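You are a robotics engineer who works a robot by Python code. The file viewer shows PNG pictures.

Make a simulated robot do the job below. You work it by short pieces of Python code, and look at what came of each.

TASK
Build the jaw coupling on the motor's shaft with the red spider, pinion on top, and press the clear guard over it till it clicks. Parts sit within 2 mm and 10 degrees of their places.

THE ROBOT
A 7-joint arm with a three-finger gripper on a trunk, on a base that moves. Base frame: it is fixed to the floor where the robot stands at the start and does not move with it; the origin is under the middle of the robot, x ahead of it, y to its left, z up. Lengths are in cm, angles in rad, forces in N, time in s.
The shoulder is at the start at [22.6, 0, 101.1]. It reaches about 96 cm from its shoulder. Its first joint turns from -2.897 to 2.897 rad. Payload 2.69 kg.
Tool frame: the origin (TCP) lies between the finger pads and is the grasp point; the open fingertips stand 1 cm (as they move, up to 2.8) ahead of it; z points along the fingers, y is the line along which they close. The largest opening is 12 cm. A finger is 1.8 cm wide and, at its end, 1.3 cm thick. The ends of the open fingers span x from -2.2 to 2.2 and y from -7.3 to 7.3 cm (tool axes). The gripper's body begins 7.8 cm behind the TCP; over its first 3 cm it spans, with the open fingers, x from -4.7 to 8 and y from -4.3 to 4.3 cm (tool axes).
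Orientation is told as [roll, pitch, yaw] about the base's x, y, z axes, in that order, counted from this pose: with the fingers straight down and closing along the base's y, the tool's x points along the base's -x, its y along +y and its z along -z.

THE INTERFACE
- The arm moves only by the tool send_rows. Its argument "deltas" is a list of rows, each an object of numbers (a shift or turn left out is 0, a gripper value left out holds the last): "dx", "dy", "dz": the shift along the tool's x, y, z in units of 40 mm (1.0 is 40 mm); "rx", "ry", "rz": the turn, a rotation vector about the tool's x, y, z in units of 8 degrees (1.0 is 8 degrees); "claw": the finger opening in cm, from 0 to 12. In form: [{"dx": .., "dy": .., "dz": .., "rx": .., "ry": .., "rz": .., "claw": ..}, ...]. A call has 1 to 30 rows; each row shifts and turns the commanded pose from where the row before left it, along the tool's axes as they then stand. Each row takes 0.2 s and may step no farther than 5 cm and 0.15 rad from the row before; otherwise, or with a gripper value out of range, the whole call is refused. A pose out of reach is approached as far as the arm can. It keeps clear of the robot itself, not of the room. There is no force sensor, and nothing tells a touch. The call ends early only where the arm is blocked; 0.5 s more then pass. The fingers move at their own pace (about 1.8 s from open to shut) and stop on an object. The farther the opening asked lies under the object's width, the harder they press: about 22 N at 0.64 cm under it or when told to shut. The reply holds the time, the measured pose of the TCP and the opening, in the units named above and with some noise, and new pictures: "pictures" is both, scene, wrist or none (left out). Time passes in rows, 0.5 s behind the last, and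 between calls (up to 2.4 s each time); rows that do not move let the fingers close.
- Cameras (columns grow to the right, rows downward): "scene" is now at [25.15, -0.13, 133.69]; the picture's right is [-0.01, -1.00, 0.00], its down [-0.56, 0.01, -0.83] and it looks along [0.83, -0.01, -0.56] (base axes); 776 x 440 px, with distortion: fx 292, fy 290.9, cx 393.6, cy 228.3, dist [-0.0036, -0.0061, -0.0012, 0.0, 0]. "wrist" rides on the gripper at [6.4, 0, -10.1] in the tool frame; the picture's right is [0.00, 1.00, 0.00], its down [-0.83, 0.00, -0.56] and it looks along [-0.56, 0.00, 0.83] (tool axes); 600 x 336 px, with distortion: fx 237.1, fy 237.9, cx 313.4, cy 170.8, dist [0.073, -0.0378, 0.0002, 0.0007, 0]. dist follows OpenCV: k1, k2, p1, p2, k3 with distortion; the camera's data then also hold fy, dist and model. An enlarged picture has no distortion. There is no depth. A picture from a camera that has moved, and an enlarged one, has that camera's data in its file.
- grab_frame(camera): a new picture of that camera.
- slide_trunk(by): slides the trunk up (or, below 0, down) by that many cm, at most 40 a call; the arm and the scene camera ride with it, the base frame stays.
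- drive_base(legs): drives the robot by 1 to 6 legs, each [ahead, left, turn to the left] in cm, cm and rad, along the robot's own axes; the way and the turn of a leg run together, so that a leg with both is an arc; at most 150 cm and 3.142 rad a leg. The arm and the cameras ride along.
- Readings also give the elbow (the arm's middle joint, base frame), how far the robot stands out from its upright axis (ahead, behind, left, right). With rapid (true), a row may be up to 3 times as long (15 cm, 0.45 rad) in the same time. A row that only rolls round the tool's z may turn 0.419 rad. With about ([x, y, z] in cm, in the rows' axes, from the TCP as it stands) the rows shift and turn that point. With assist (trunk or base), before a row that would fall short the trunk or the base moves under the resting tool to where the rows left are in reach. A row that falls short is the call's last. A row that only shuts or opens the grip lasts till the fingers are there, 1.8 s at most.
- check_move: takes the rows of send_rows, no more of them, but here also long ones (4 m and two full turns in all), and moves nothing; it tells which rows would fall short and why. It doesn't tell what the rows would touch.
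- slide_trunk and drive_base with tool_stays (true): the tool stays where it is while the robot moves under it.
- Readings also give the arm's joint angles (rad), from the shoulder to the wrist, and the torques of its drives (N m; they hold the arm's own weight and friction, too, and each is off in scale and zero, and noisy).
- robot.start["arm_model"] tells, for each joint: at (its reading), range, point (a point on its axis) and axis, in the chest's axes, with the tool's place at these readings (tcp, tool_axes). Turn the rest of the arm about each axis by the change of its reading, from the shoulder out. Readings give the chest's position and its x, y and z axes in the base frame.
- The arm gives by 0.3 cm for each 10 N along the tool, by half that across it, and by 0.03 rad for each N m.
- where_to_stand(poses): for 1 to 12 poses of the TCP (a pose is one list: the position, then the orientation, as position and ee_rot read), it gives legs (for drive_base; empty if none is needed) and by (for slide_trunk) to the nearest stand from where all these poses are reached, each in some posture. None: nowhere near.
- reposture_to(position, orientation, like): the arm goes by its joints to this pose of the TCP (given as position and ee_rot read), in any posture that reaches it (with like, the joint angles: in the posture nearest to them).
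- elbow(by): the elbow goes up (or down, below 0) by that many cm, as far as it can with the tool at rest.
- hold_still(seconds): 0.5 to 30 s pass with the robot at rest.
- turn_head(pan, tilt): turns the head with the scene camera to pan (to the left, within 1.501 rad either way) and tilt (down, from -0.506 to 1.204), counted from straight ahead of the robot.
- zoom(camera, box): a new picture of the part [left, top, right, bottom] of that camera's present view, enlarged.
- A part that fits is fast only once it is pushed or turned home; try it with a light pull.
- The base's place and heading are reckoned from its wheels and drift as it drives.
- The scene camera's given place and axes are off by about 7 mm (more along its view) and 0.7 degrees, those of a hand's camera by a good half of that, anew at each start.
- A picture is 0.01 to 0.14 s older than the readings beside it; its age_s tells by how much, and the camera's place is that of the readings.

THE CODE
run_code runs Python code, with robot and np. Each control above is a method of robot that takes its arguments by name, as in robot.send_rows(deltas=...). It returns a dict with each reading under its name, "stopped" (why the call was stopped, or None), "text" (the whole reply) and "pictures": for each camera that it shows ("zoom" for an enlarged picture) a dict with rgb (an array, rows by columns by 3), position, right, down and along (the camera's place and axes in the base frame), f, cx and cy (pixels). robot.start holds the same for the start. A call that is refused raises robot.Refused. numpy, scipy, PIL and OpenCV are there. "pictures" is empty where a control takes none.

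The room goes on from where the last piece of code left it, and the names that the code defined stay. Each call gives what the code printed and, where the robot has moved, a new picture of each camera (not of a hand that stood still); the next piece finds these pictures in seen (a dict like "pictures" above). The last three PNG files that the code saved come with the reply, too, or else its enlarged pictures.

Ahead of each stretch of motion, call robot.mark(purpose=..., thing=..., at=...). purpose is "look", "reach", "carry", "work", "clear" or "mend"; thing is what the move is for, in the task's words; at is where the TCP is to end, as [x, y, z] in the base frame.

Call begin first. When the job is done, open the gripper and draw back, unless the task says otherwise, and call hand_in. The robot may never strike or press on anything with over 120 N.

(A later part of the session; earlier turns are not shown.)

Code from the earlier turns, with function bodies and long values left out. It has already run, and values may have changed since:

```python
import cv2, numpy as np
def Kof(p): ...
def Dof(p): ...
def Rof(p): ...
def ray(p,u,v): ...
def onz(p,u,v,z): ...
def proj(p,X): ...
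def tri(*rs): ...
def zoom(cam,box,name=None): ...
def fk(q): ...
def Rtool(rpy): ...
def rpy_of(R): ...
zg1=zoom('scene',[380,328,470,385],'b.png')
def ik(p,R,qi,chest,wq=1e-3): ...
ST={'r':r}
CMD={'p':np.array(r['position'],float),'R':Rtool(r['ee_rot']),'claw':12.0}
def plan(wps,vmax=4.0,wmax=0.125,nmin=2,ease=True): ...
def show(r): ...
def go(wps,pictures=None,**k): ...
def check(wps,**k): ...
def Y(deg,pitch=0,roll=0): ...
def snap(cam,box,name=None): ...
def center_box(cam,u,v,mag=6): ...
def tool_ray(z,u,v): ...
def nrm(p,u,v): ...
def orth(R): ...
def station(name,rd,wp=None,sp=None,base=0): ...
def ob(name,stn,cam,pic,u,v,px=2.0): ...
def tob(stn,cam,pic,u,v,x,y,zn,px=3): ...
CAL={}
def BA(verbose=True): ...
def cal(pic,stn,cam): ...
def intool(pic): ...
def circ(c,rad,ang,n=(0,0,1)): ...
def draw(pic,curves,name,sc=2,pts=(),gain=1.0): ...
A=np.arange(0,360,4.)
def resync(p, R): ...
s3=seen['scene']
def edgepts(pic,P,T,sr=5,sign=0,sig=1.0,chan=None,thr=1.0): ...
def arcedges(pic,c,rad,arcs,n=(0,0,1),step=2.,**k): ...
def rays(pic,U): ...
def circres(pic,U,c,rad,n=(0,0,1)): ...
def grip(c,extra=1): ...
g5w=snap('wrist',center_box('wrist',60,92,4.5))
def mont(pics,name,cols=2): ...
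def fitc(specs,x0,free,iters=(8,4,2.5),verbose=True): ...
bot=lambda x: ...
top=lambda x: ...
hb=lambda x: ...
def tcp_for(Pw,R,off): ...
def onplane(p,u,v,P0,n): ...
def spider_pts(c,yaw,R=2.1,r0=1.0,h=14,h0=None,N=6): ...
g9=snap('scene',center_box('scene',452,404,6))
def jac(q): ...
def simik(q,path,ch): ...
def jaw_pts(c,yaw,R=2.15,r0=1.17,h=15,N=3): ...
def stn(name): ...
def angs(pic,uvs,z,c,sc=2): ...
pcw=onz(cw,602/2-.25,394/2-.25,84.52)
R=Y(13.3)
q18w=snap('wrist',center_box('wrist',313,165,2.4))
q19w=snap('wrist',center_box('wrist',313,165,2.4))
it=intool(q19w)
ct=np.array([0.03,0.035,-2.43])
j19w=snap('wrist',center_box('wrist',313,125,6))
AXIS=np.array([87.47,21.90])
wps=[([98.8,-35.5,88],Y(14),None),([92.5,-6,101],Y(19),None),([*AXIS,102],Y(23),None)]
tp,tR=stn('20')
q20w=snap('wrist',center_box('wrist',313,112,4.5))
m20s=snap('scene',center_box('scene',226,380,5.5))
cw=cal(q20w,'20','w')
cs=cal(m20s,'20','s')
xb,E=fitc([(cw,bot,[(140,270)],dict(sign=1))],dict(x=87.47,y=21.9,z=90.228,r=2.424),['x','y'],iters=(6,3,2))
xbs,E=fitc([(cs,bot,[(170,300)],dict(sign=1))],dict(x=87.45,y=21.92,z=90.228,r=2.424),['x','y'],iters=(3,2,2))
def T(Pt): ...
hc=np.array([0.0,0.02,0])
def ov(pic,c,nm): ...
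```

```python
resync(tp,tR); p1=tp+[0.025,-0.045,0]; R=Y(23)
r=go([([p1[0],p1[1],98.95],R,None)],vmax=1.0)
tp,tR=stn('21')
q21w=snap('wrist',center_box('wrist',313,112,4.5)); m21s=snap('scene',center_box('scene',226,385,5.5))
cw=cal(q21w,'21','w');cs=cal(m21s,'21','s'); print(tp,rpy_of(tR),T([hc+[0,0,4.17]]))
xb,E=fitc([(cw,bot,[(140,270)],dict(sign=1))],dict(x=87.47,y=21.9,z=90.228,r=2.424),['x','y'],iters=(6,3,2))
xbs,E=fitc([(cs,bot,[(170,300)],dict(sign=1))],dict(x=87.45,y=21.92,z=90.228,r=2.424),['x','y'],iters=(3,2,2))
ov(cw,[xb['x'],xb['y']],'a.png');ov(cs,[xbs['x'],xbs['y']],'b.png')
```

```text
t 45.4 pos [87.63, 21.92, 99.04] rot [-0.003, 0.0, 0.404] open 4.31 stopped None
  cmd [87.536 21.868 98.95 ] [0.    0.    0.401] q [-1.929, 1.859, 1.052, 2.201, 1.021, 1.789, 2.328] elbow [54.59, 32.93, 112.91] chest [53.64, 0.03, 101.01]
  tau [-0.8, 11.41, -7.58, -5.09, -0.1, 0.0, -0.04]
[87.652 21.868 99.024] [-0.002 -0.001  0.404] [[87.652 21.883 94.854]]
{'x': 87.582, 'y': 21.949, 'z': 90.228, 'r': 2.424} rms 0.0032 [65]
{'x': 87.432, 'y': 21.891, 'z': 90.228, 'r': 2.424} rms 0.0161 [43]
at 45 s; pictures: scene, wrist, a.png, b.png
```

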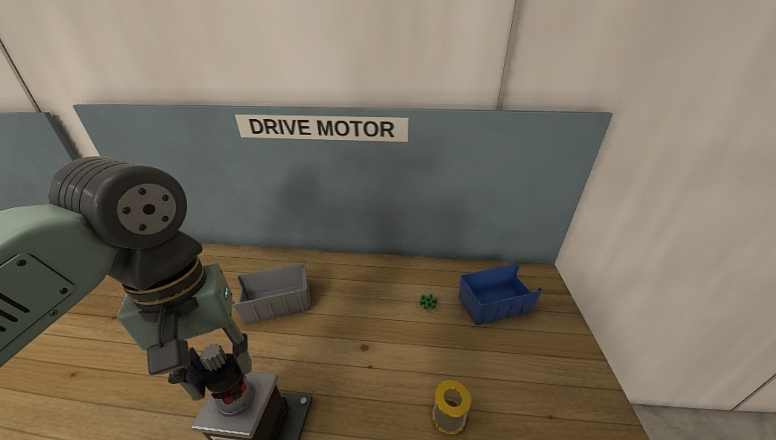

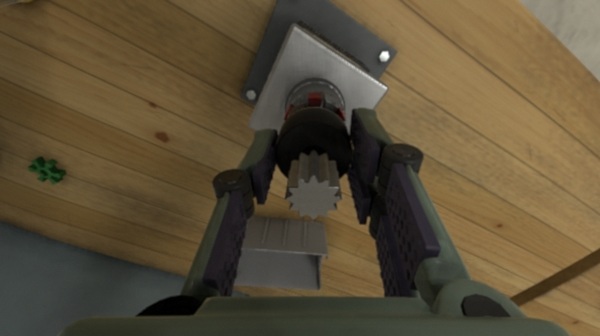

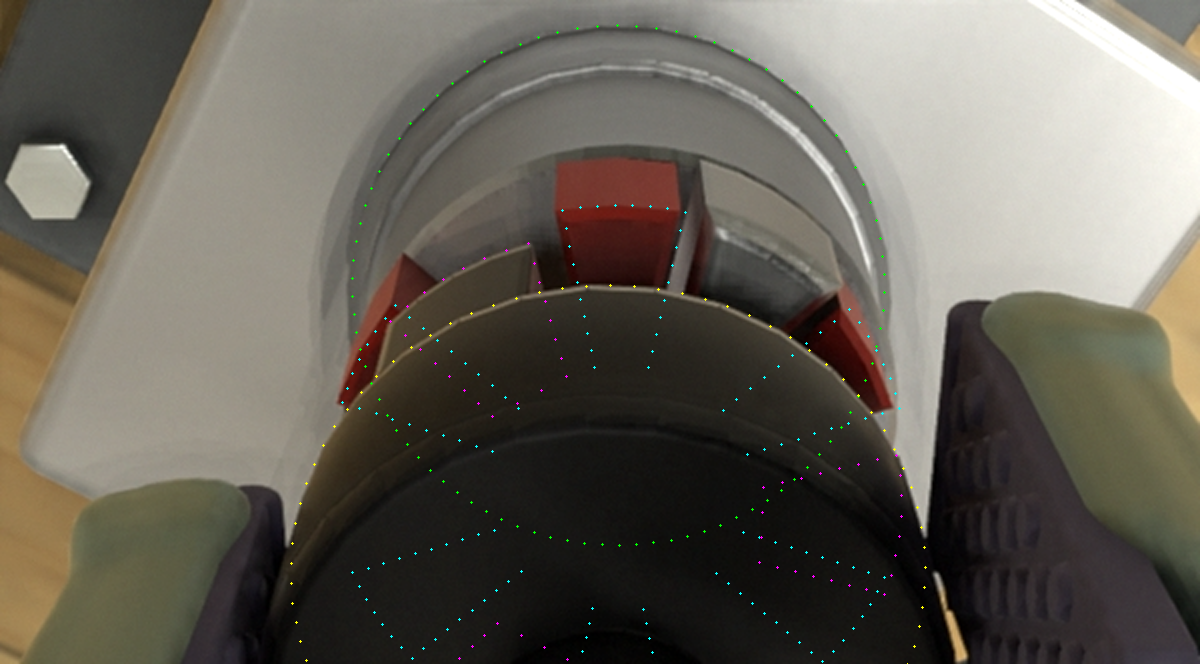

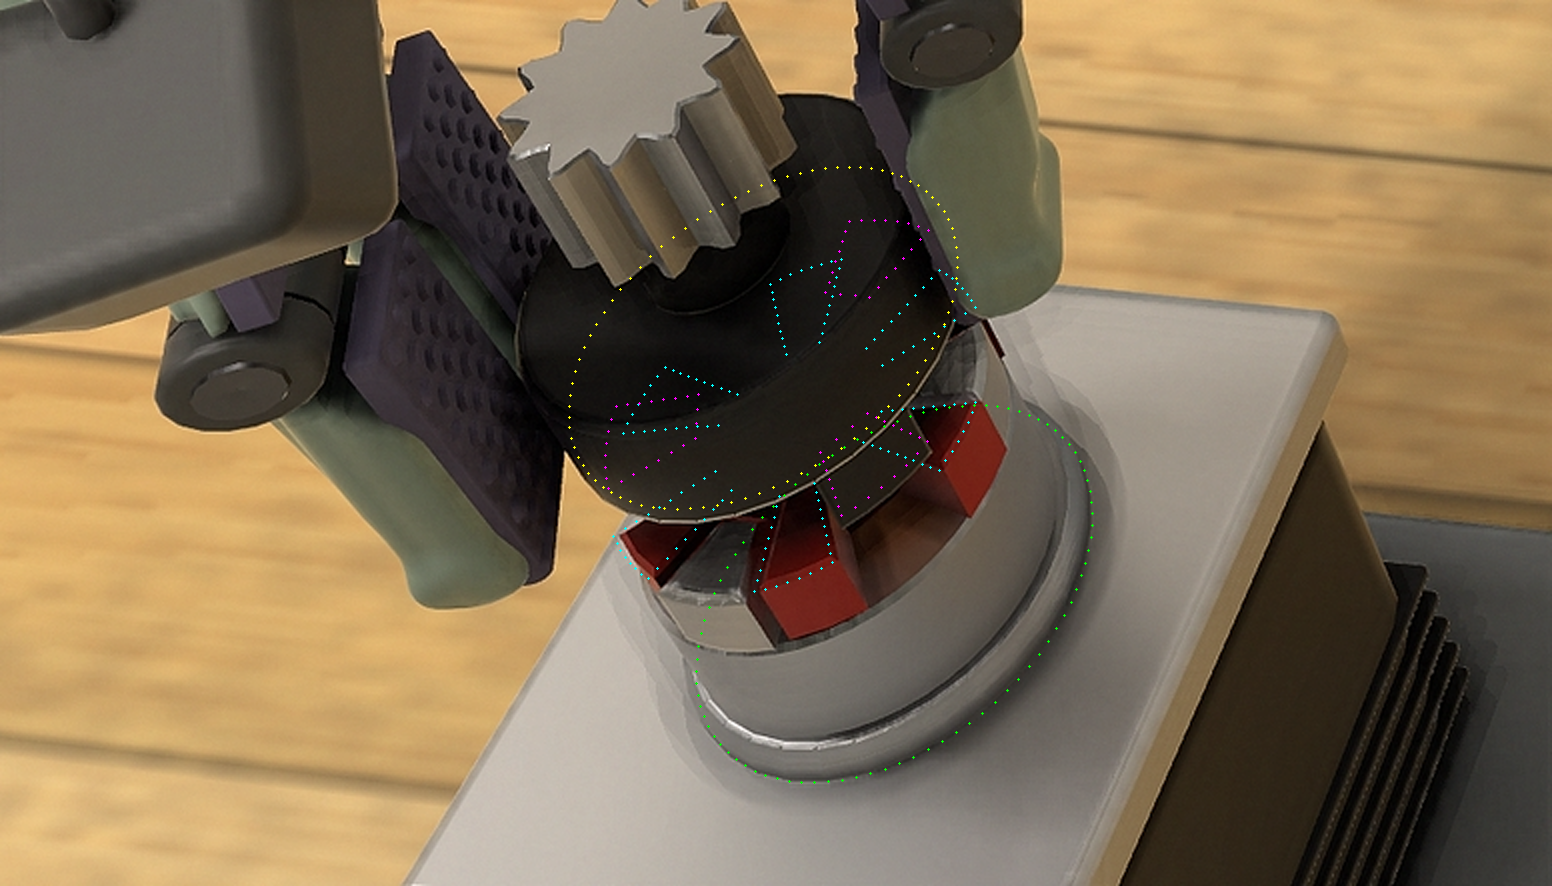

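```python
resync(tp,tR); p1=tp+[-0.07,0.035,0]
r=go([([p1[0],p1[1],98.8],R,None),([p1[0],p1[1],98.0],R,None)],vmax=0.3,ease=False)
if r['position'][2]<98.25 and r['joint torques'][2]<-5.5:
    r=go([([p1[0],p1[1],97.15],R,None)],vmax=0.3,ease=False)
q22w=snap('wrist',center_box('wrist',313,125,3.5),'a.png'); m22s=snap('scene',center_box('scene',226,385,5.5),'b.png')
```

```text
t 46.4 pos [87.53, 21.94, 97.93] rot [-0.002, 0.0, 0.394] open 4.31 stopped None
  cmd [87.582 21.903 98.   ] [0.    0.    0.401] q [-1.932, 1.841, 1.068, 2.22, 1.04, 1.78, 2.332] elbow [54.59, 32.97, 112.23] chest [53.64, 0.03, 101.0]
  tau [-1.01, 11.01, -7.17, -4.73, 0.04, -0.15, -0.09]
t 47.2 pos [87.55, 22.01, 97.52] rot [-0.003, -0.001, 0.394] open 4.31 stopped None
  cmd [87.582 21.903 97.15 ] [0.    0.    0.401] q [-1.932, 1.833, 1.079, 2.227, 1.052, 1.773, 2.332] elbow [54.43, 33.21, 112.0] chest [53.59, 0.01, 101.04]
  tau [-0.44, 9.76, -4.0, -2.78, 0.18, -0.15, -0.03]
at 47 s; pictures: scene, wrist, a.png, b.png
```

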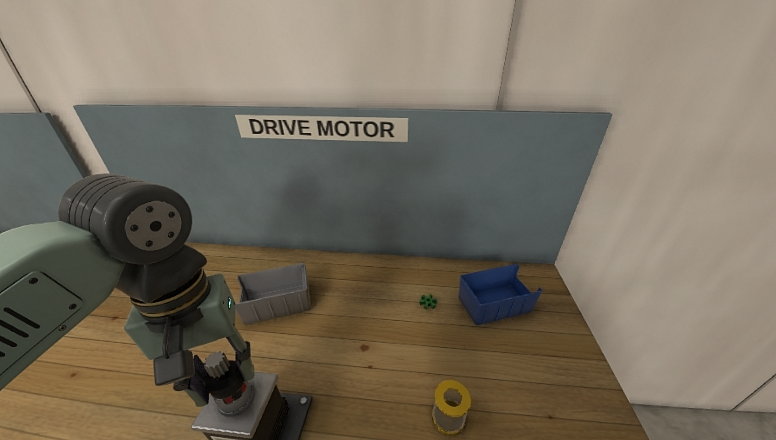

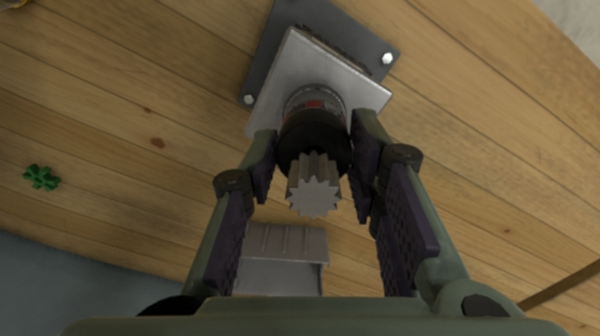

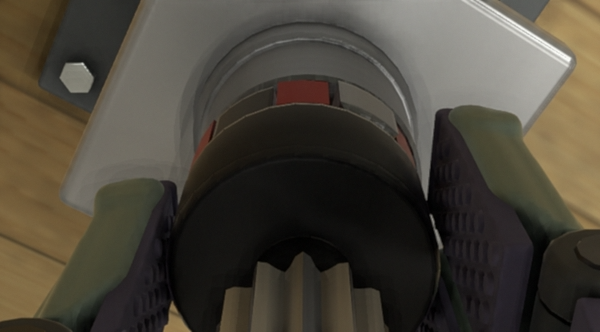

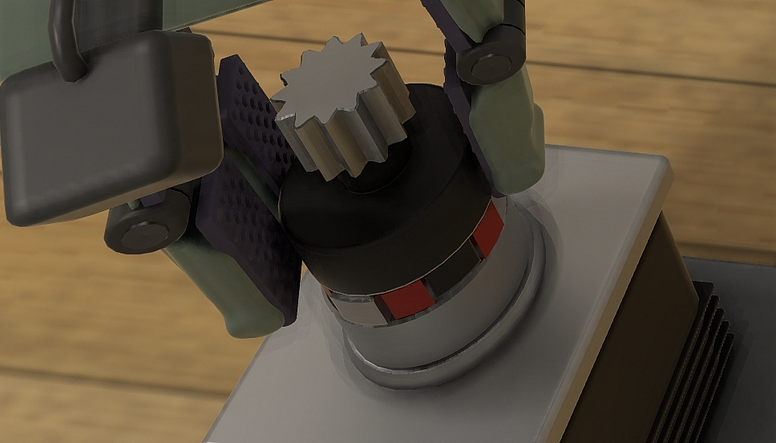

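```python
cg9=cal(g9,'9','s');cg5=cal(g5w,'5','w');cg1=cal(zg1,'1','s')
gt=CAL['P']['guardtop']
yel=dict(chan=(0.5,0.5,-1.0))
xo,E=fitc([(cg9,bot,[(-100,20)],dict(sign=-1,**yel)),(cg5,bot,[(-150,0)],dict(sign=-1,**yel)),(cg1,bot,[(-70,50)],dict(sign=-1,**yel))],dict(x=gt[0],y=gt[1],z=84.8,r=2.8),['r'],iters=(8,4,2))
xi,E2=fitc([(cg9,bot,[(110,230)],dict(sign=1,**yel)),(cg5,bot,[(30,150)],dict(sign=1,**yel))],dict(x=gt[0],y=gt[1],z=84.85,r=1.42),['r'],iters=(8,4,2))
cur=[circ([gt[0],gt[1],84.8],xo['r'],A),circ([gt[0],gt[1],84.85],xi['r'],A),circ([gt[0],gt[1],77.8],2.85,A),circ([gt[0],gt[1],78.6],2.85,A),circ([gt[0],gt[1],78.6],2.45,A)]
draw(cg9,cur,'a.png',gain=1.3);draw(cg5,cur,'b.png',gain=1.3)
# how far the elbow's housing stands out along its axis
q=np.array([-0.948,1.682,1.581,1.658,1.463,1.552,0.649]); _,_,pts=fk(q); el=np.array([77.83,23.33,104.97]); sh=np.array([53.95,-4.03,101.1]); wr=np.array([107.47,2.3,104.7])
ax=np.cross(el-sh,wr-el); ax/=np.linalg.norm(ax); ax*=np.sign(ax[2])
X,e=tri((el,ax),ray(cal(s3,'3','s'),138,312)); print(X-el,e,[np.linalg.norm(onplane(cal(s3,'3','s'),*uv,X,ax)-X) for uv in[(87,335),(190,295),(140,284)]])
```

```text
{'x': 89.965, 'y': -10.304, 'z': 84.8, 'r': 2.91} rms 0.0175 [61, 57, 61]
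{'x': 89.965, 'y': -10.304, 'z': 84.85, 'r': 1.443} rms 0.0153 [61, 32]
[-0.148 -0.439  4.063] [np.float64(0.10308977851367067), np.float64(0.10308977851367457)] [np.float64(4.169243858899637), np.float64(4.978426858708492), np.float64(4.574659107116344)]
at 47 s; pictures: a.png, b.png
```

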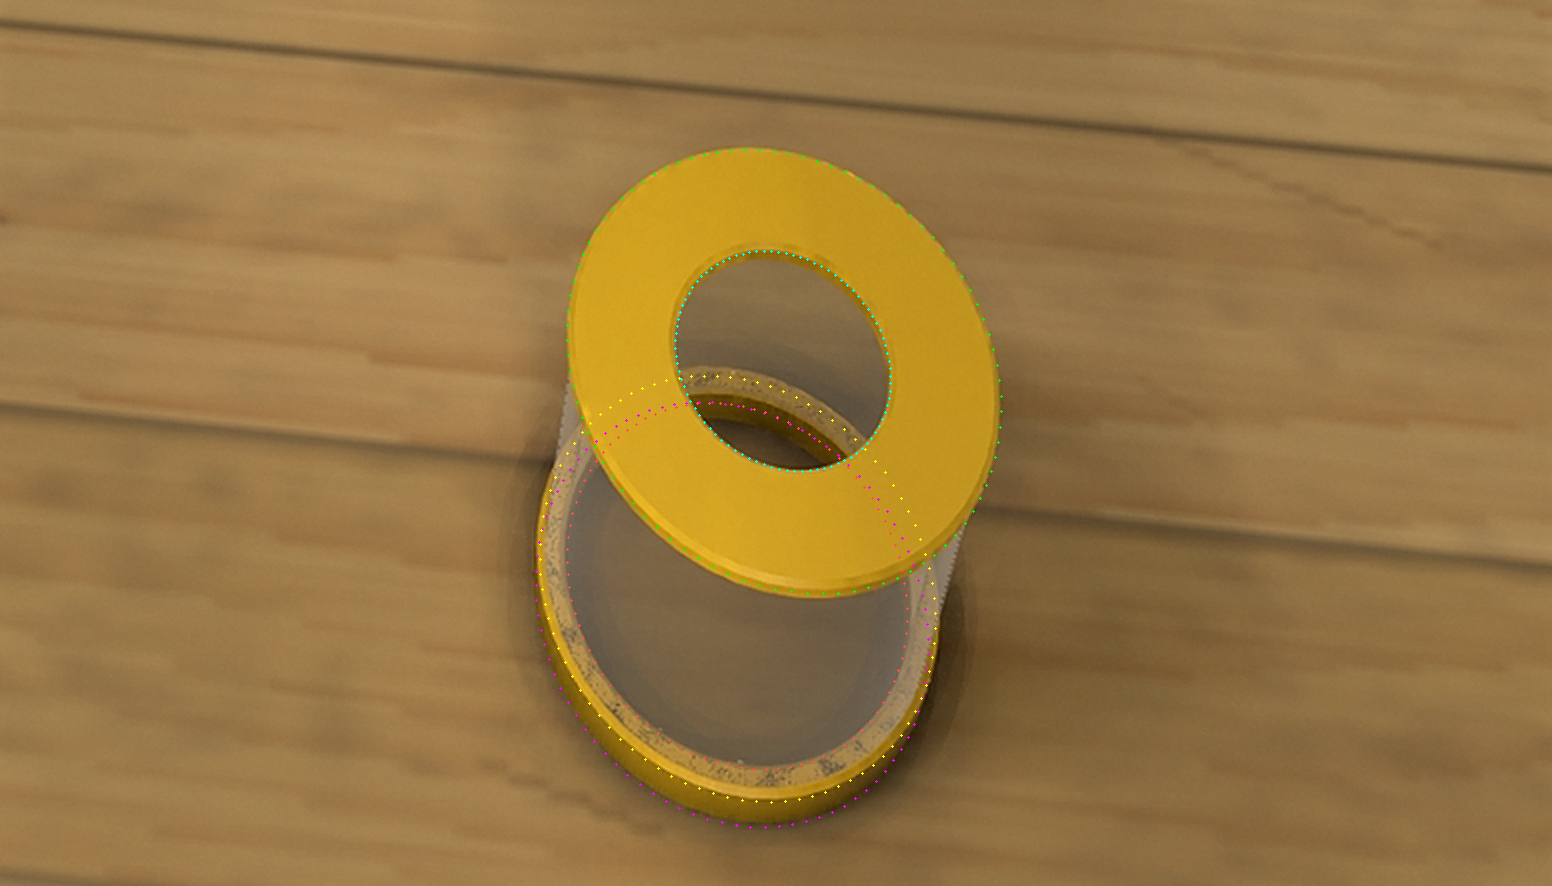

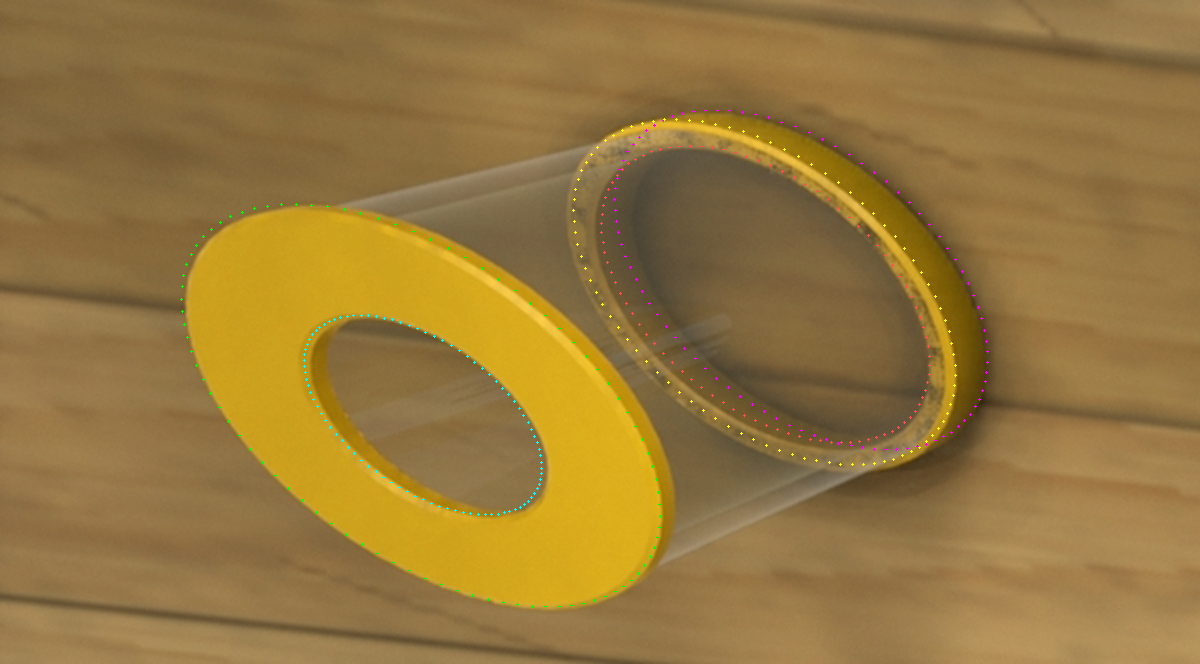

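```python
robot.mark(purpose='clear',thing='coupling hub with the pinion',at=[87.5,21.9,104.5])
rows=[dict(dz=-0.3/4,claw=7.6),dict(dz=0.0),dict(dz=0.0)]
CMD['p']=CMD['p']+[0,0,0.3];CMD['claw']=7.6
rows2,end=plan([([p1[0],p1[1],104.8],Y(23),None)],vmax=2.8)
r=robot.send_rows(deltas=rows+rows2); CMD['p'],CMD['R'],CMD['claw']=end; ST['r']=r; show(r)
tp,tR=stn('23')
q23w=snap('wrist',center_box('wrist',313,112,4)); m23s=snap('scene',center_box('scene',226,385,5.5))
cw=cal(q23w,'23','w');cs=cal(m23s,'23','s')
xb,E=fitc([(cw,bot,[(140,270)],dict(sign=1))],dict(x=87.47,y=21.9,z=90.228,r=2.424),['x','y'],iters=(6,3,2))
xbs,E=fitc([(cs,bot,[(170,300)],dict(sign=1))],dict(x=87.45,y=21.92,z=90.228,r=2.424),['x','y'],iters=(3,2,2))
def ov2(pic,c,nm):
    draw(pic,[circ([*c,90.228],2.424,A),circ([*c,93.08],2.18,A),circ([*c,94.48],2.18,A),circ([*c,96.52],2.12,A),circ([*c,99.94],1.22,np.arange(23,383,30))],nm,gain=1.5)
ov2(cw,[xb['x'],xb['y']],'a.png');ov2(cs,[xbs['x'],xbs['y']],'b.png')
check([([88.5,8,103],Y(23),None),([89.96,-10.3,91],Y(23),None),([89.96,-10.3,85.2],Y(23),None)])
```

```text
t 49.2 pos [87.45, 21.85, 104.71] rot [-0.002, 0.005, 0.394] open 7.59 stopped None
  cmd [ 87.582  21.903 104.8  ] [0.    0.    0.401] q [-1.916, 1.936, 0.96, 2.082, 0.923, 1.871, 2.363] elbow [55.18, 31.98, 115.84] chest [53.63, 0.03, 100.99]
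  tau [-0.78, 11.23, -6.11, -4.78, -0.09, -0.01, 0.0]
{'x': 87.483, 'y': 21.899, 'z': 90.228, 'r': 2.424} rms 0.0034 [30]
{'x': 87.443, 'y': 21.881, 'z': 90.228, 'r': 2.424} rms 0.0193 [48]
13 every row is in reach
at 49 s; pictures: scene, wrist, a.png, b.png
```

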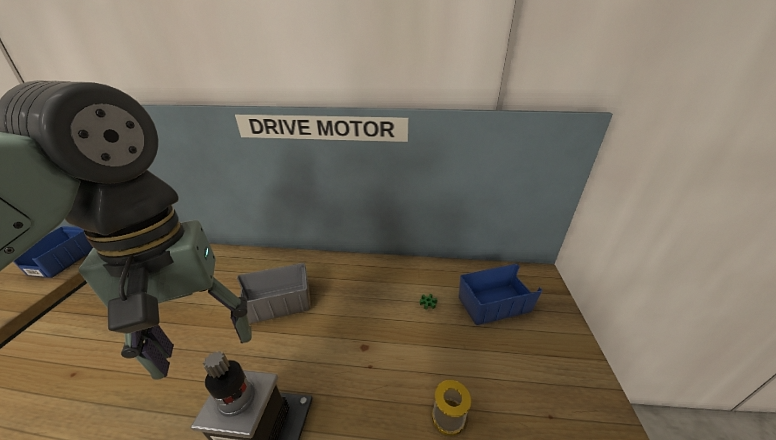

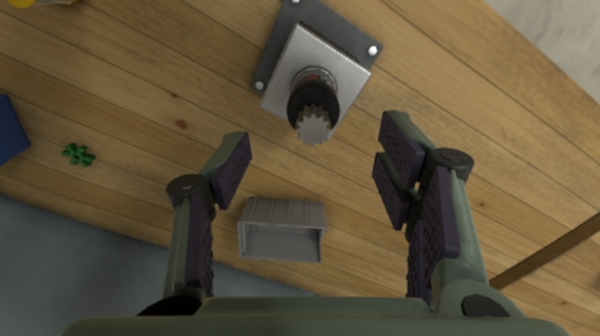

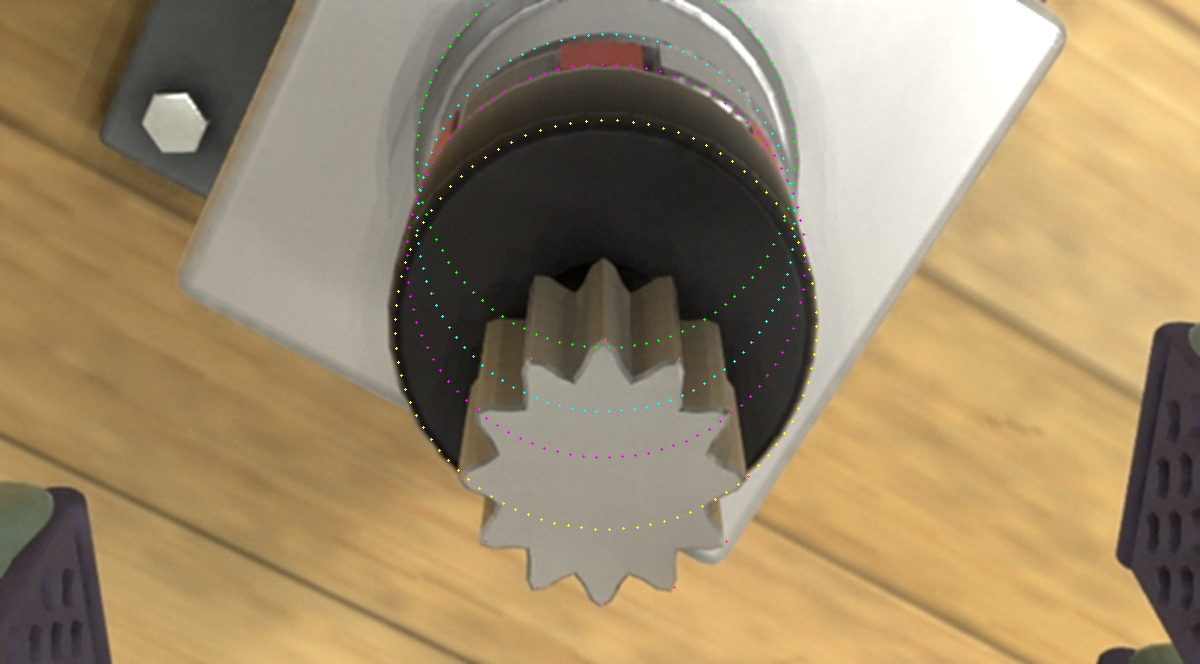

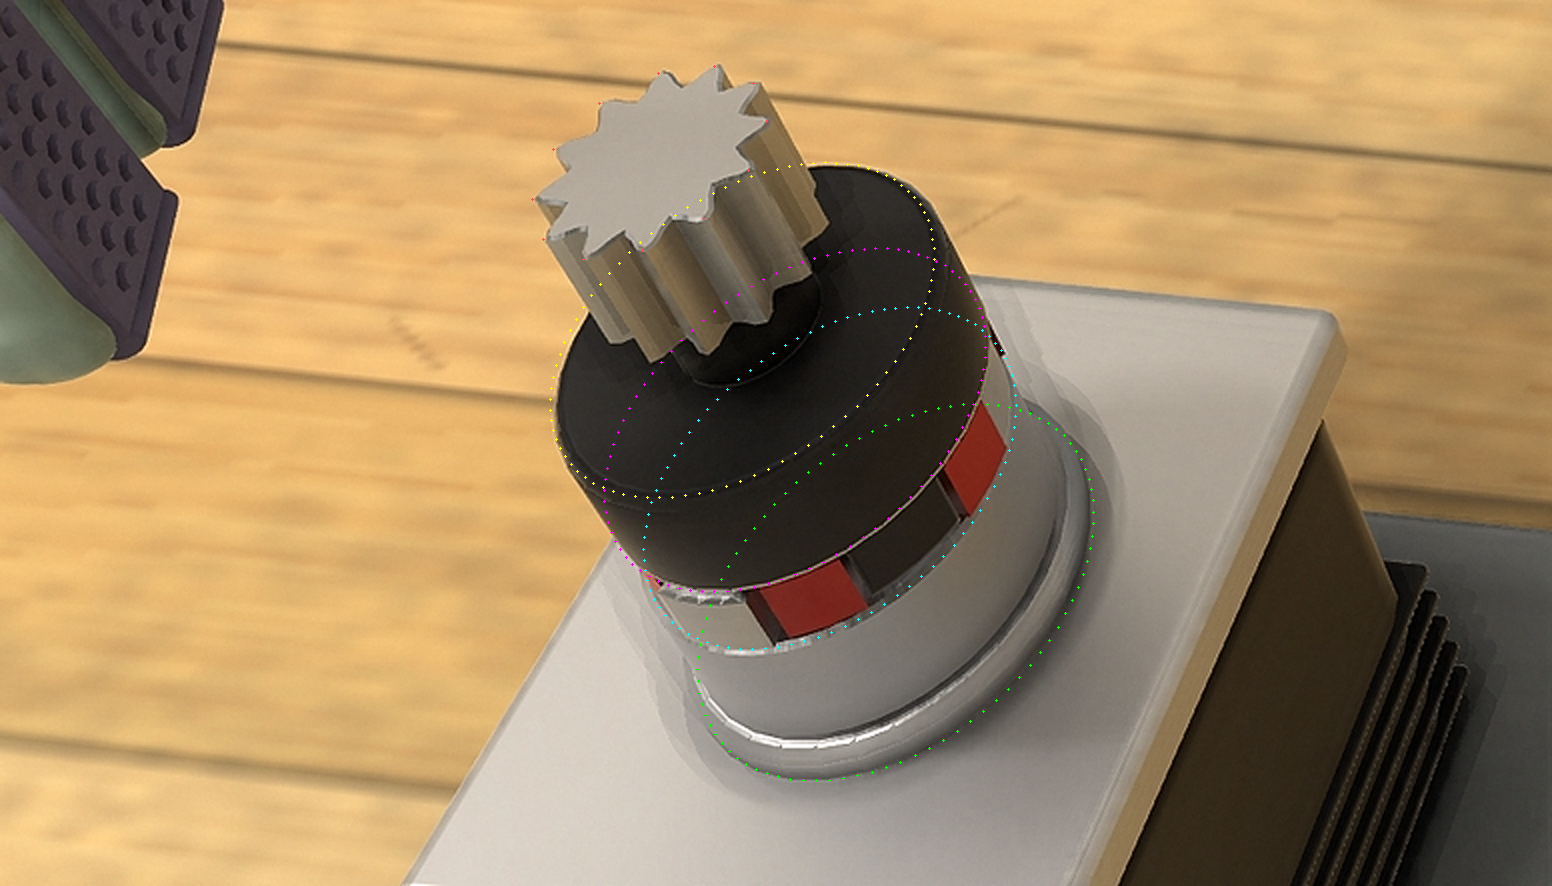

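```python
resync(tp,tR)
robot.mark(purpose='reach',thing='clear guard',at=[89.96,-10.3,85.2])
r=go([([88.3,11,104.5],Y(23),None),([89.6,-7,98],Y(23),None),([89.96,-10.3,91.5],Y(23),None)])
tp,tR=stn('24')
g24w=snap('wrist',center_box('wrist',313,112,2.8)); cw=cal(g24w,'24','w')
xg,E=fitc([(cw,bot,[(-100,130)],dict(sign=-1,**yel))],dict(x=gt[0],y=gt[1],z=84.8,r=2.9),['x','y','r'],iters=(8,4,2))
c=[xg['x'],xg['y']]
draw(cw,[circ([*c,84.8],xg['r'],A),circ([*c,84.85],1.44,A),circ([*c,77.8],2.85,A),circ([*c,78.6],2.46,A)],'a.png',gain=1.3)
```

```text
t 51.9 pos [90.26, -10.41, 91.47] rot [0.004, 0.001, 0.406] open 7.57 stopped None
  cmd [ 89.96 -10.3   91.5 ] [0.    0.    0.401] q [-0.953, 1.904, 1.201, 2.428, 1.079, 1.55, 1.204] elbow [86.0, 25.59, 114.12] chest [53.53, 0.07, 101.16]
  tau [-1.41, 9.79, -6.34, -4.43, -0.17, -0.01, 0.02]
{'x': 90.086, 'y': -10.299, 'z': 84.8, 'r': 2.89} rms 0.004 [116]
at 52 s; pictures: scene, wrist, a.png
```

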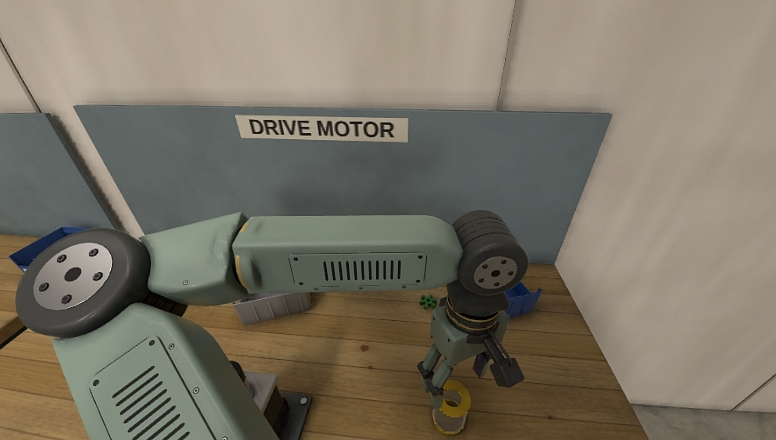

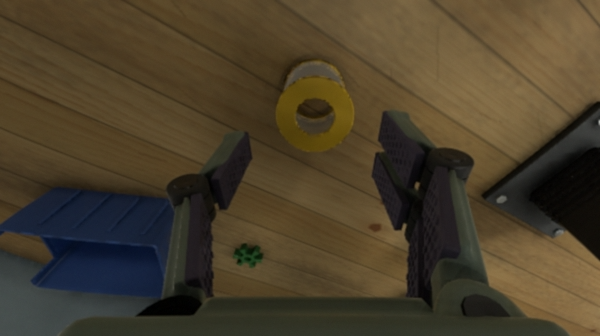

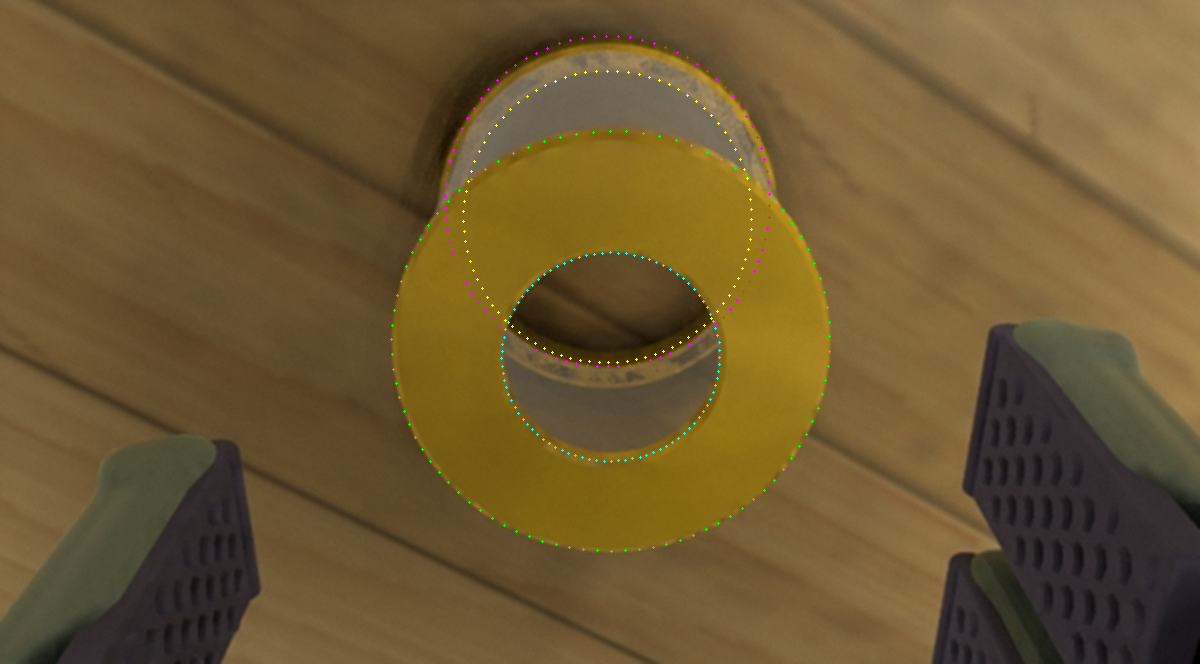

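```python
resync(tp,tR); print(tp)
wps=[([90.1,-10.3,88],Y(23),None),([90.1,-10.3,85.0],Y(23),None)]
check(wps,vmax=2.0)
r=go(wps,vmax=2.0)
tp,tR=stn('25')
g25w=snap('wrist',center_box('wrist',313,150,2.2)); it=intool(g25w); ct=tR.T@(np.array([90.1,-10.3,84.8])-tp); print(ct)
xg,E=fitc([(it,bot,[(60,300)],dict(sign=-1,**yel))],dict(x=ct[0],y=ct[1],z=ct[2],r=2.89),['x','y','z'],iters=(8,4,2))
c=np.array([xg['x'],xg['y'],xg['z']])
draw(it,[circ(c,2.89,A),circ(c,1.44,A),circ(c+[0,0,7.0],2.87,A),circ(c+[0,0,6.2],2.46,A)],'a.png',gain=1.3)
```

```text
[ 90.254 -10.359  91.477]
6 every row is in reach
t 53.5 pos [90.03, -10.14, 84.94] rot [-0.005, 0.003, 0.398] open 7.57 stopped None
  cmd [ 90.1 -10.3  85. ] [0.    0.    0.401] q [-0.939, 1.843, 1.389, 2.503, 1.264, 1.452, 1.173] elbow [86.7, 25.77, 111.58] chest [53.53, 0.07, 101.16]
  tau [-1.23, 9.63, -5.95, -2.58, -0.04, -0.15, -0.06]
[-0.033 -0.139  0.23 ]
{'x': -0.042, 'y': -0.013, 'z': 0.272, 'r': 2.89} rms 0.0075 [121]
at 54 s; pictures: scene, wrist, a.png
```

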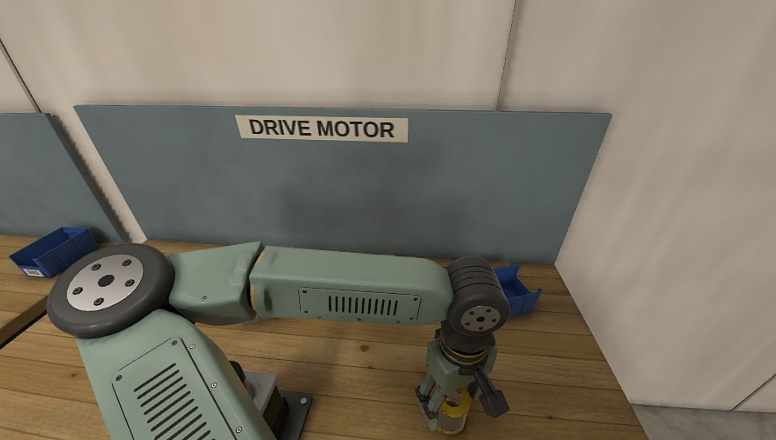

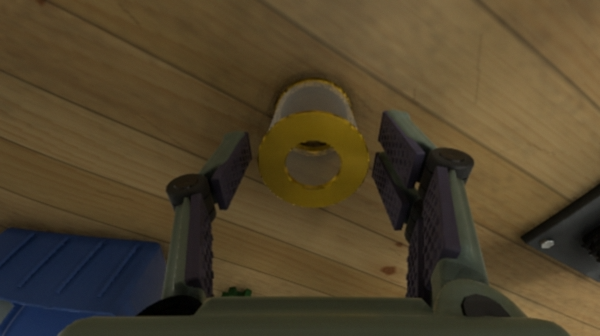

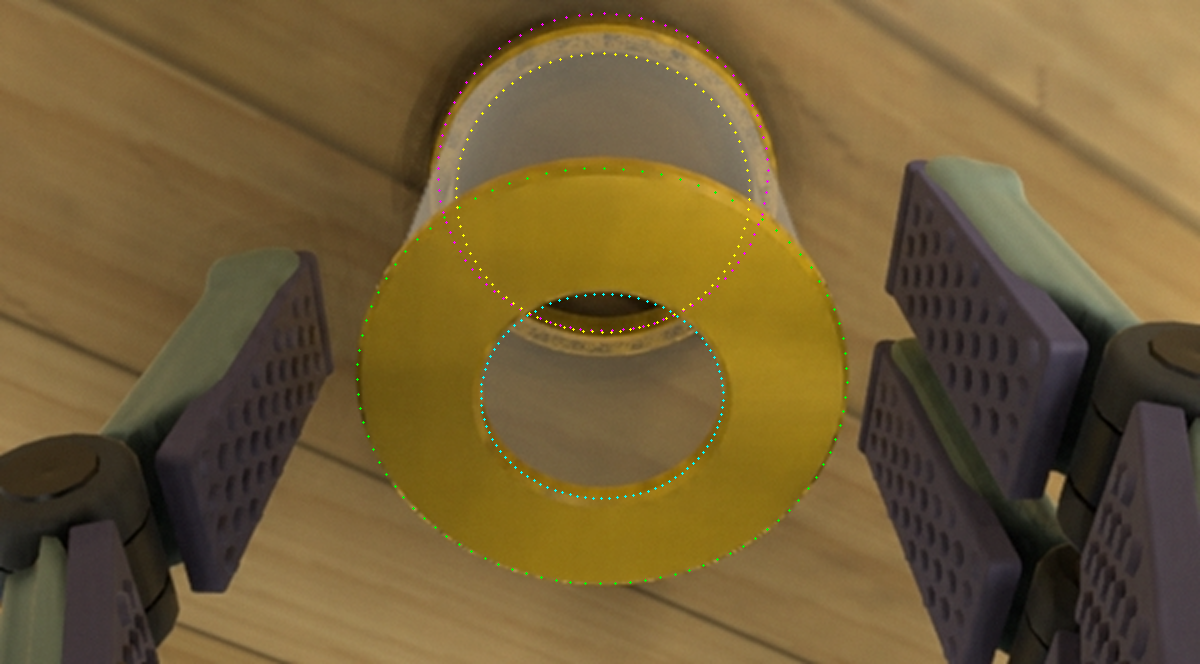

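```python
r=grip(4.8,0)
g26w=snap('wrist',center_box('wrist',313,150,2.2))
def fit_guard(pic,x0):
    it=intool(pic)
    xg,E=fitc([(it,bot,[(25,55),(125,235),(305,335)][1:2]+[(60,75),(285,300)],dict(sign=-1,**yel)),(it,lambda x:([x['x'],x['y'],x['z']+0.25],x['r']),[(-40,40)],dict(sign=-1,**yel))],x0,['x','y','z'],iters=(8,4,2))
    return xg
def fit_ring(pic,x0):
    it=intool(pic)
    xg,E=fitc([(it,bot,[(-75,75)],dict(sign=-1,**yel))],x0,['x','y'],iters=(8,4,2)); return xg
xg26=fit_guard(g26w,dict(x=-0.04,y=0,z=.27,r=2.89)); xr26=fit_ring(g26w,dict(x=-0.04,y=0,z=6.6,r=2.89))
if 5.4<r['opening']<5.9:
    wps=[([90.0,-9.8,92],Y(23),None),([89.2,-1,106],Y(23),None),([88,13,110],Y(23),None),([*AXIS,109],Y(23),None)]
    check(wps)
```

```text
t 54.8 pos [90.1, -10.24, 84.97] rot [-0.005, 0.003, 0.398] open 5.64 stopped None
  cmd [ 90.1 -10.3  85. ] [0.    0.    0.401] q [-0.941, 1.845, 1.386, 2.503, 1.26, 1.454, 1.173] elbow [86.8, 25.7, 111.49] chest [53.53, 0.07, 101.16]
  tau [-0.71, 9.89, -6.16, -2.79, -0.11, -0.07, -0.04]
{'x': 0.004, 'y': -0.006, 'z': 0.339, 'r': 2.89} rms 0.0036 [67, 41]
{'x': -0.001, 'y': 0.026, 'z': 6.6, 'r': 2.89} rms 0.0192 [66]
14 every row is in reach
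at 55 s; pictures: scene, wrist, 186_zoom.png
```

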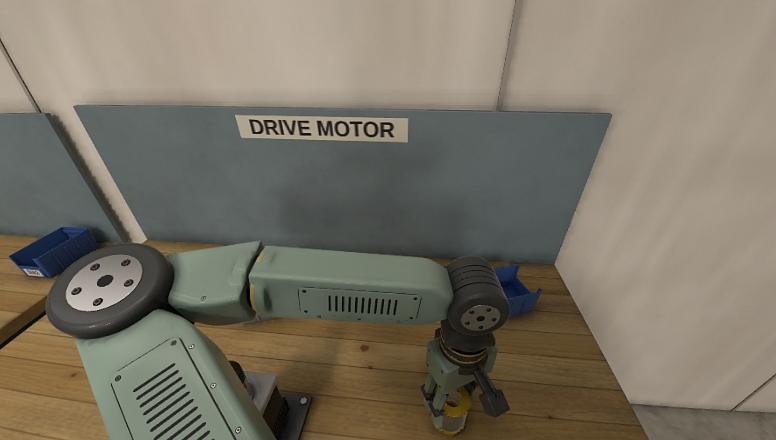

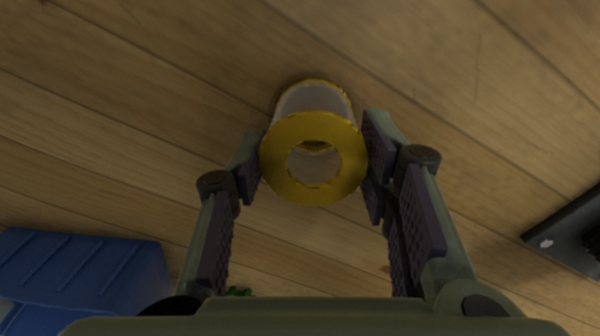

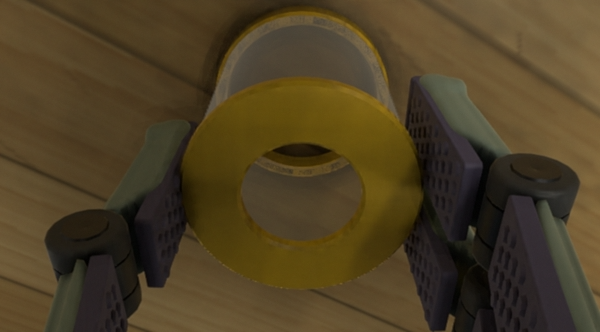

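```python
robot.mark(purpose='carry',thing='clear guard',at=[*AXIS,98.2])
r=go(wps)
tp,tR=stn('27')
g27w=snap('wrist',center_box('wrist',313,150,2.2)); q27w=snap('wrist',center_box('wrist',313,95,4)); m27s=snap('scene',center_box('scene',215,360,4))
xg27=fit_guard(g27w,dict(x=0,y=0,z=.33,r=2.89)); xr27=fit_ring(g27w,dict(x=0,y=0,z=6.6,r=2.89))
cw=cal(q27w,'27','w');cs=cal(m27s,'27','s'); print(tp,rpy_of(tR))
def ov3(pic,c,nm):
    draw(pic,[circ([*c,90.228],2.424,A),circ([*c,96.52],2.12,A),circ([*c,99.94],1.22,np.arange(23,383,30)),T(circ([xr27['x'],xr27['y'],7.15],2.87,A)),T(circ([xg27['x'],xg27['y'],xg27['z']],2.89,A))],nm,gain=1.3)
ov3(cw,AXIS,'a.png');ov3(cs,AXIS,'b.png')
```

```text
t 58.2 pos [87.35, 22.1, 108.83] rot [-0.005, 0.003, 0.398] open 5.64 stopped None
  cmd [ 87.47  21.9  109.  ] [0.    0.    0.401] q [-1.85, 1.923, 0.873, 1.984, 0.904, 1.997, 2.33] elbow [56.97, 32.51, 115.56] chest [53.54, 0.0, 100.97]
  tau [-0.34, 11.95, -6.34, -4.4, 0.0, -0.05, -0.07]
{'x': -0.013, 'y': -0.002, 'z': 0.344, 'r': 2.89} rms 0.0054 [63, 41]
{'x': 0.102, 'y': -0.02, 'z': 6.6, 'r': 2.89} rms 0.0165 [65]
[ 87.339  22.062 108.919] [-0.004  0.002  0.397]
at 58 s; pictures: scene, wrist, a.png, b.png
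```

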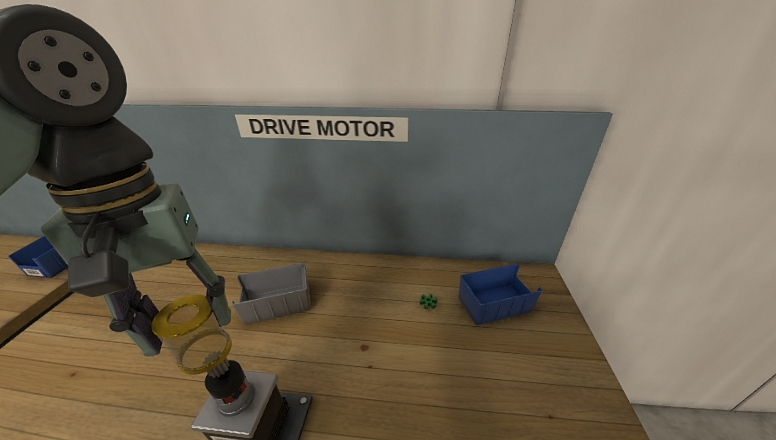

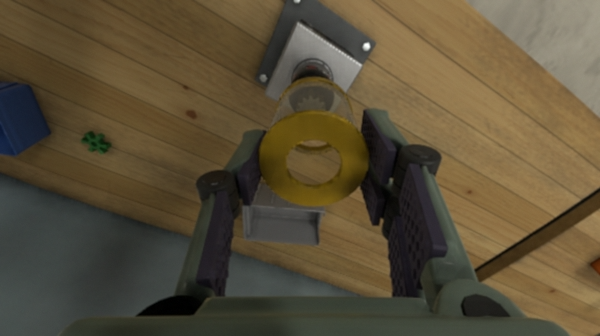

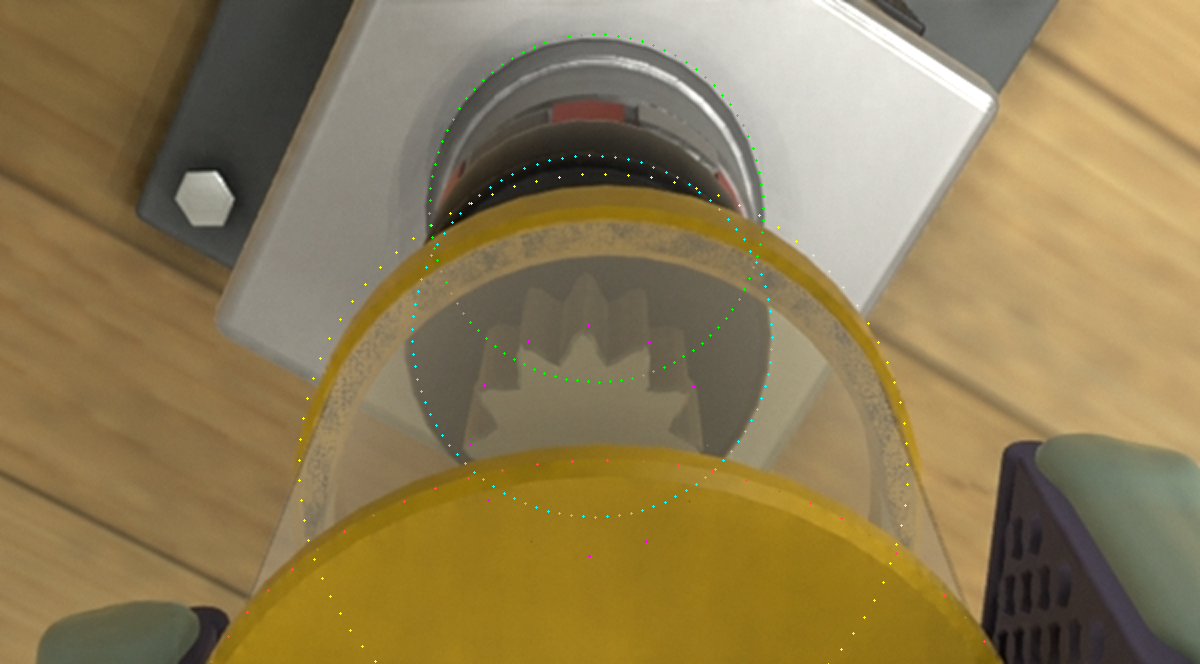

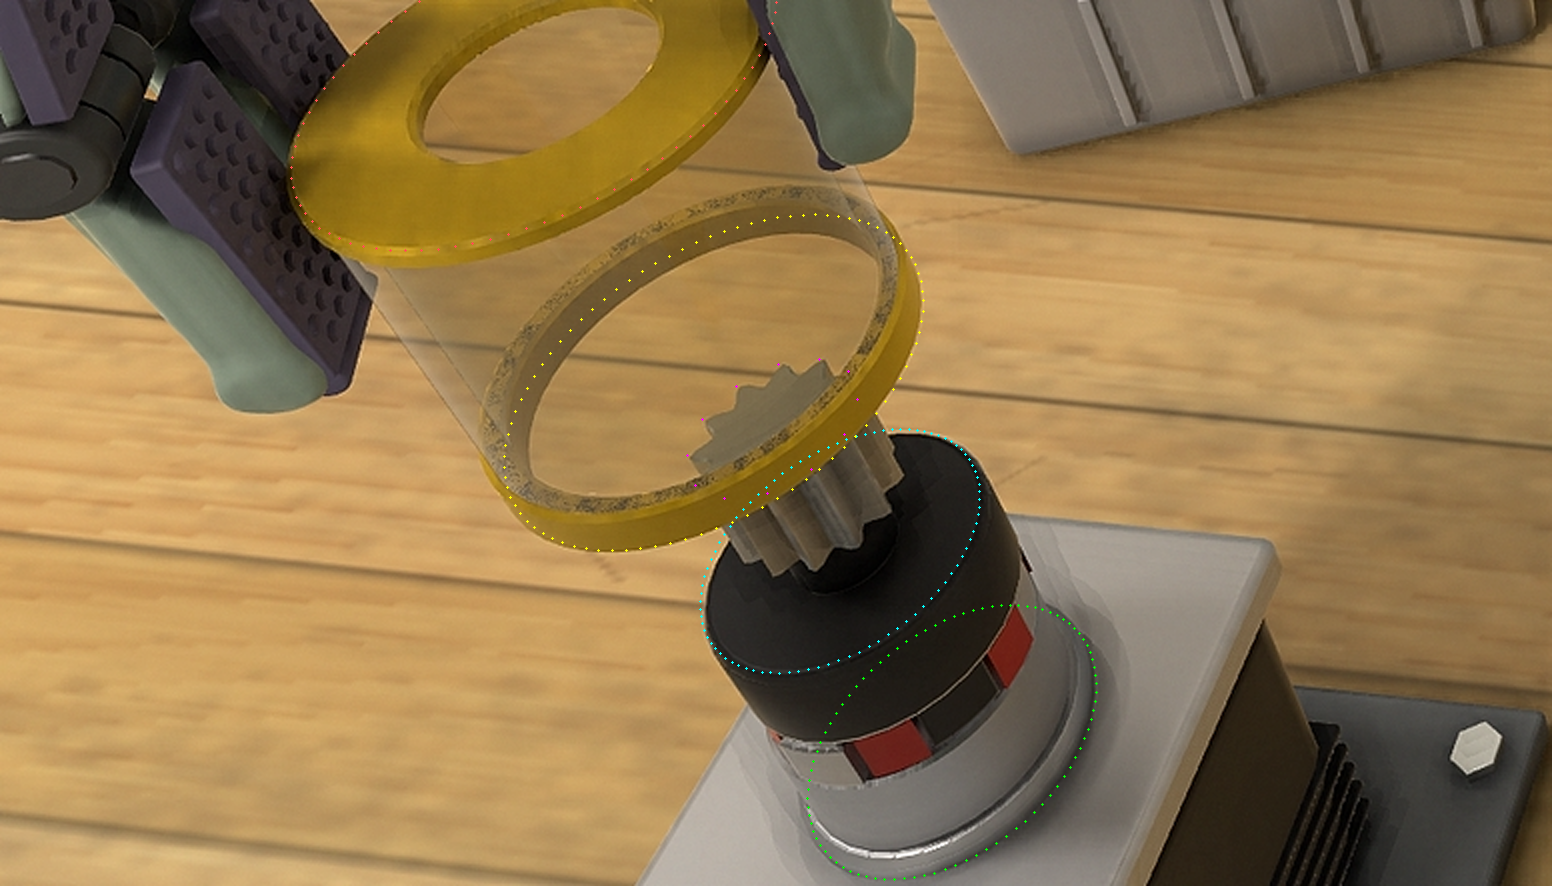

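```python
resync(tp,tR); R=Y(23)
gb_t=np.array([0.0,0.03,7.15])
p1=tcp_for([87.53,21.89,97.2],R,gb_t)
r=go([(p1,R,None)],vmax=1.4)
tp,tR=stn('28')
g28w=snap('wrist',center_box('wrist',313,150,2.2)); q28w=snap('wrist',center_box('wrist',313,100,4)); m28s=snap('scene',center_box('scene',220,375,4.4))
xg27=fit_guard(g28w,dict(x=0,y=0,z=.33,r=2.89)); xr27=fit_ring(q28w,dict(x=0,y=0.03,z=7.15,r=2.87))
cw=cal(q28w,'28','w');cs=cal(m28s,'28','s'); print(tp,rpy_of(tR),T([[xr27['x'],xr27['y'],7.15],[xg27['x'],xg27['y'],xg27['z']]]))
xb,E=fitc([(cw,bot,[(165,240)],dict(sign=1))],dict(x=87.5,y=21.9,z=90.228,r=2.424),['x','y'],iters=(6,3,2))
xbs,E=fitc([(cs,bot,[(170,300)],dict(sign=1))],dict(x=87.45,y=21.92,z=90.228,r=2.424),['x','y'],iters=(3,2,2))
ov3(cw,[xb['x'],xb['y']],'a.png');ov3(cs,[xbs['x'],xbs['y']],'b.png')
```

```text
t 59.7 pos [87.58, 22.01, 104.23] rot [-0.003, -0.006, 0.405] open 5.64 stopped None
  cmd [ 87.542  21.862 104.35 ] [0.    0.    0.401] q [-1.913, 1.916, 0.958, 2.098, 0.941, 1.868, 2.342] elbow [54.88, 32.39, 115.01] chest [53.53, 0.02, 100.96]
  tau [-0.22, 11.39, -6.55, -4.51, -0.03, -0.06, -0.08]
{'x': -0.007, 'y': -0.003, 'z': 0.338, 'r': 2.89} rms 0.0045 [63, 41]
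{'x': 0.002, 'y': 0.021, 'z': 7.15, 'r': 2.87} rms 0.0023 [72]
[ 87.574  21.907 104.256] [-0.001 -0.007  0.405] [[ 87.611  21.934  97.106]
 [ 87.584  21.907 103.918]]
{'x': 87.536, 'y': 21.967, 'z': 90.228, 'r': 2.424} rms 0.0028 [38]
{'x': 87.446, 'y': 21.888, 'z': 90.228, 'r': 2.424} rms 0.016 [51]
at 60 s; pictures: scene, wrist, a.png, b.png
```

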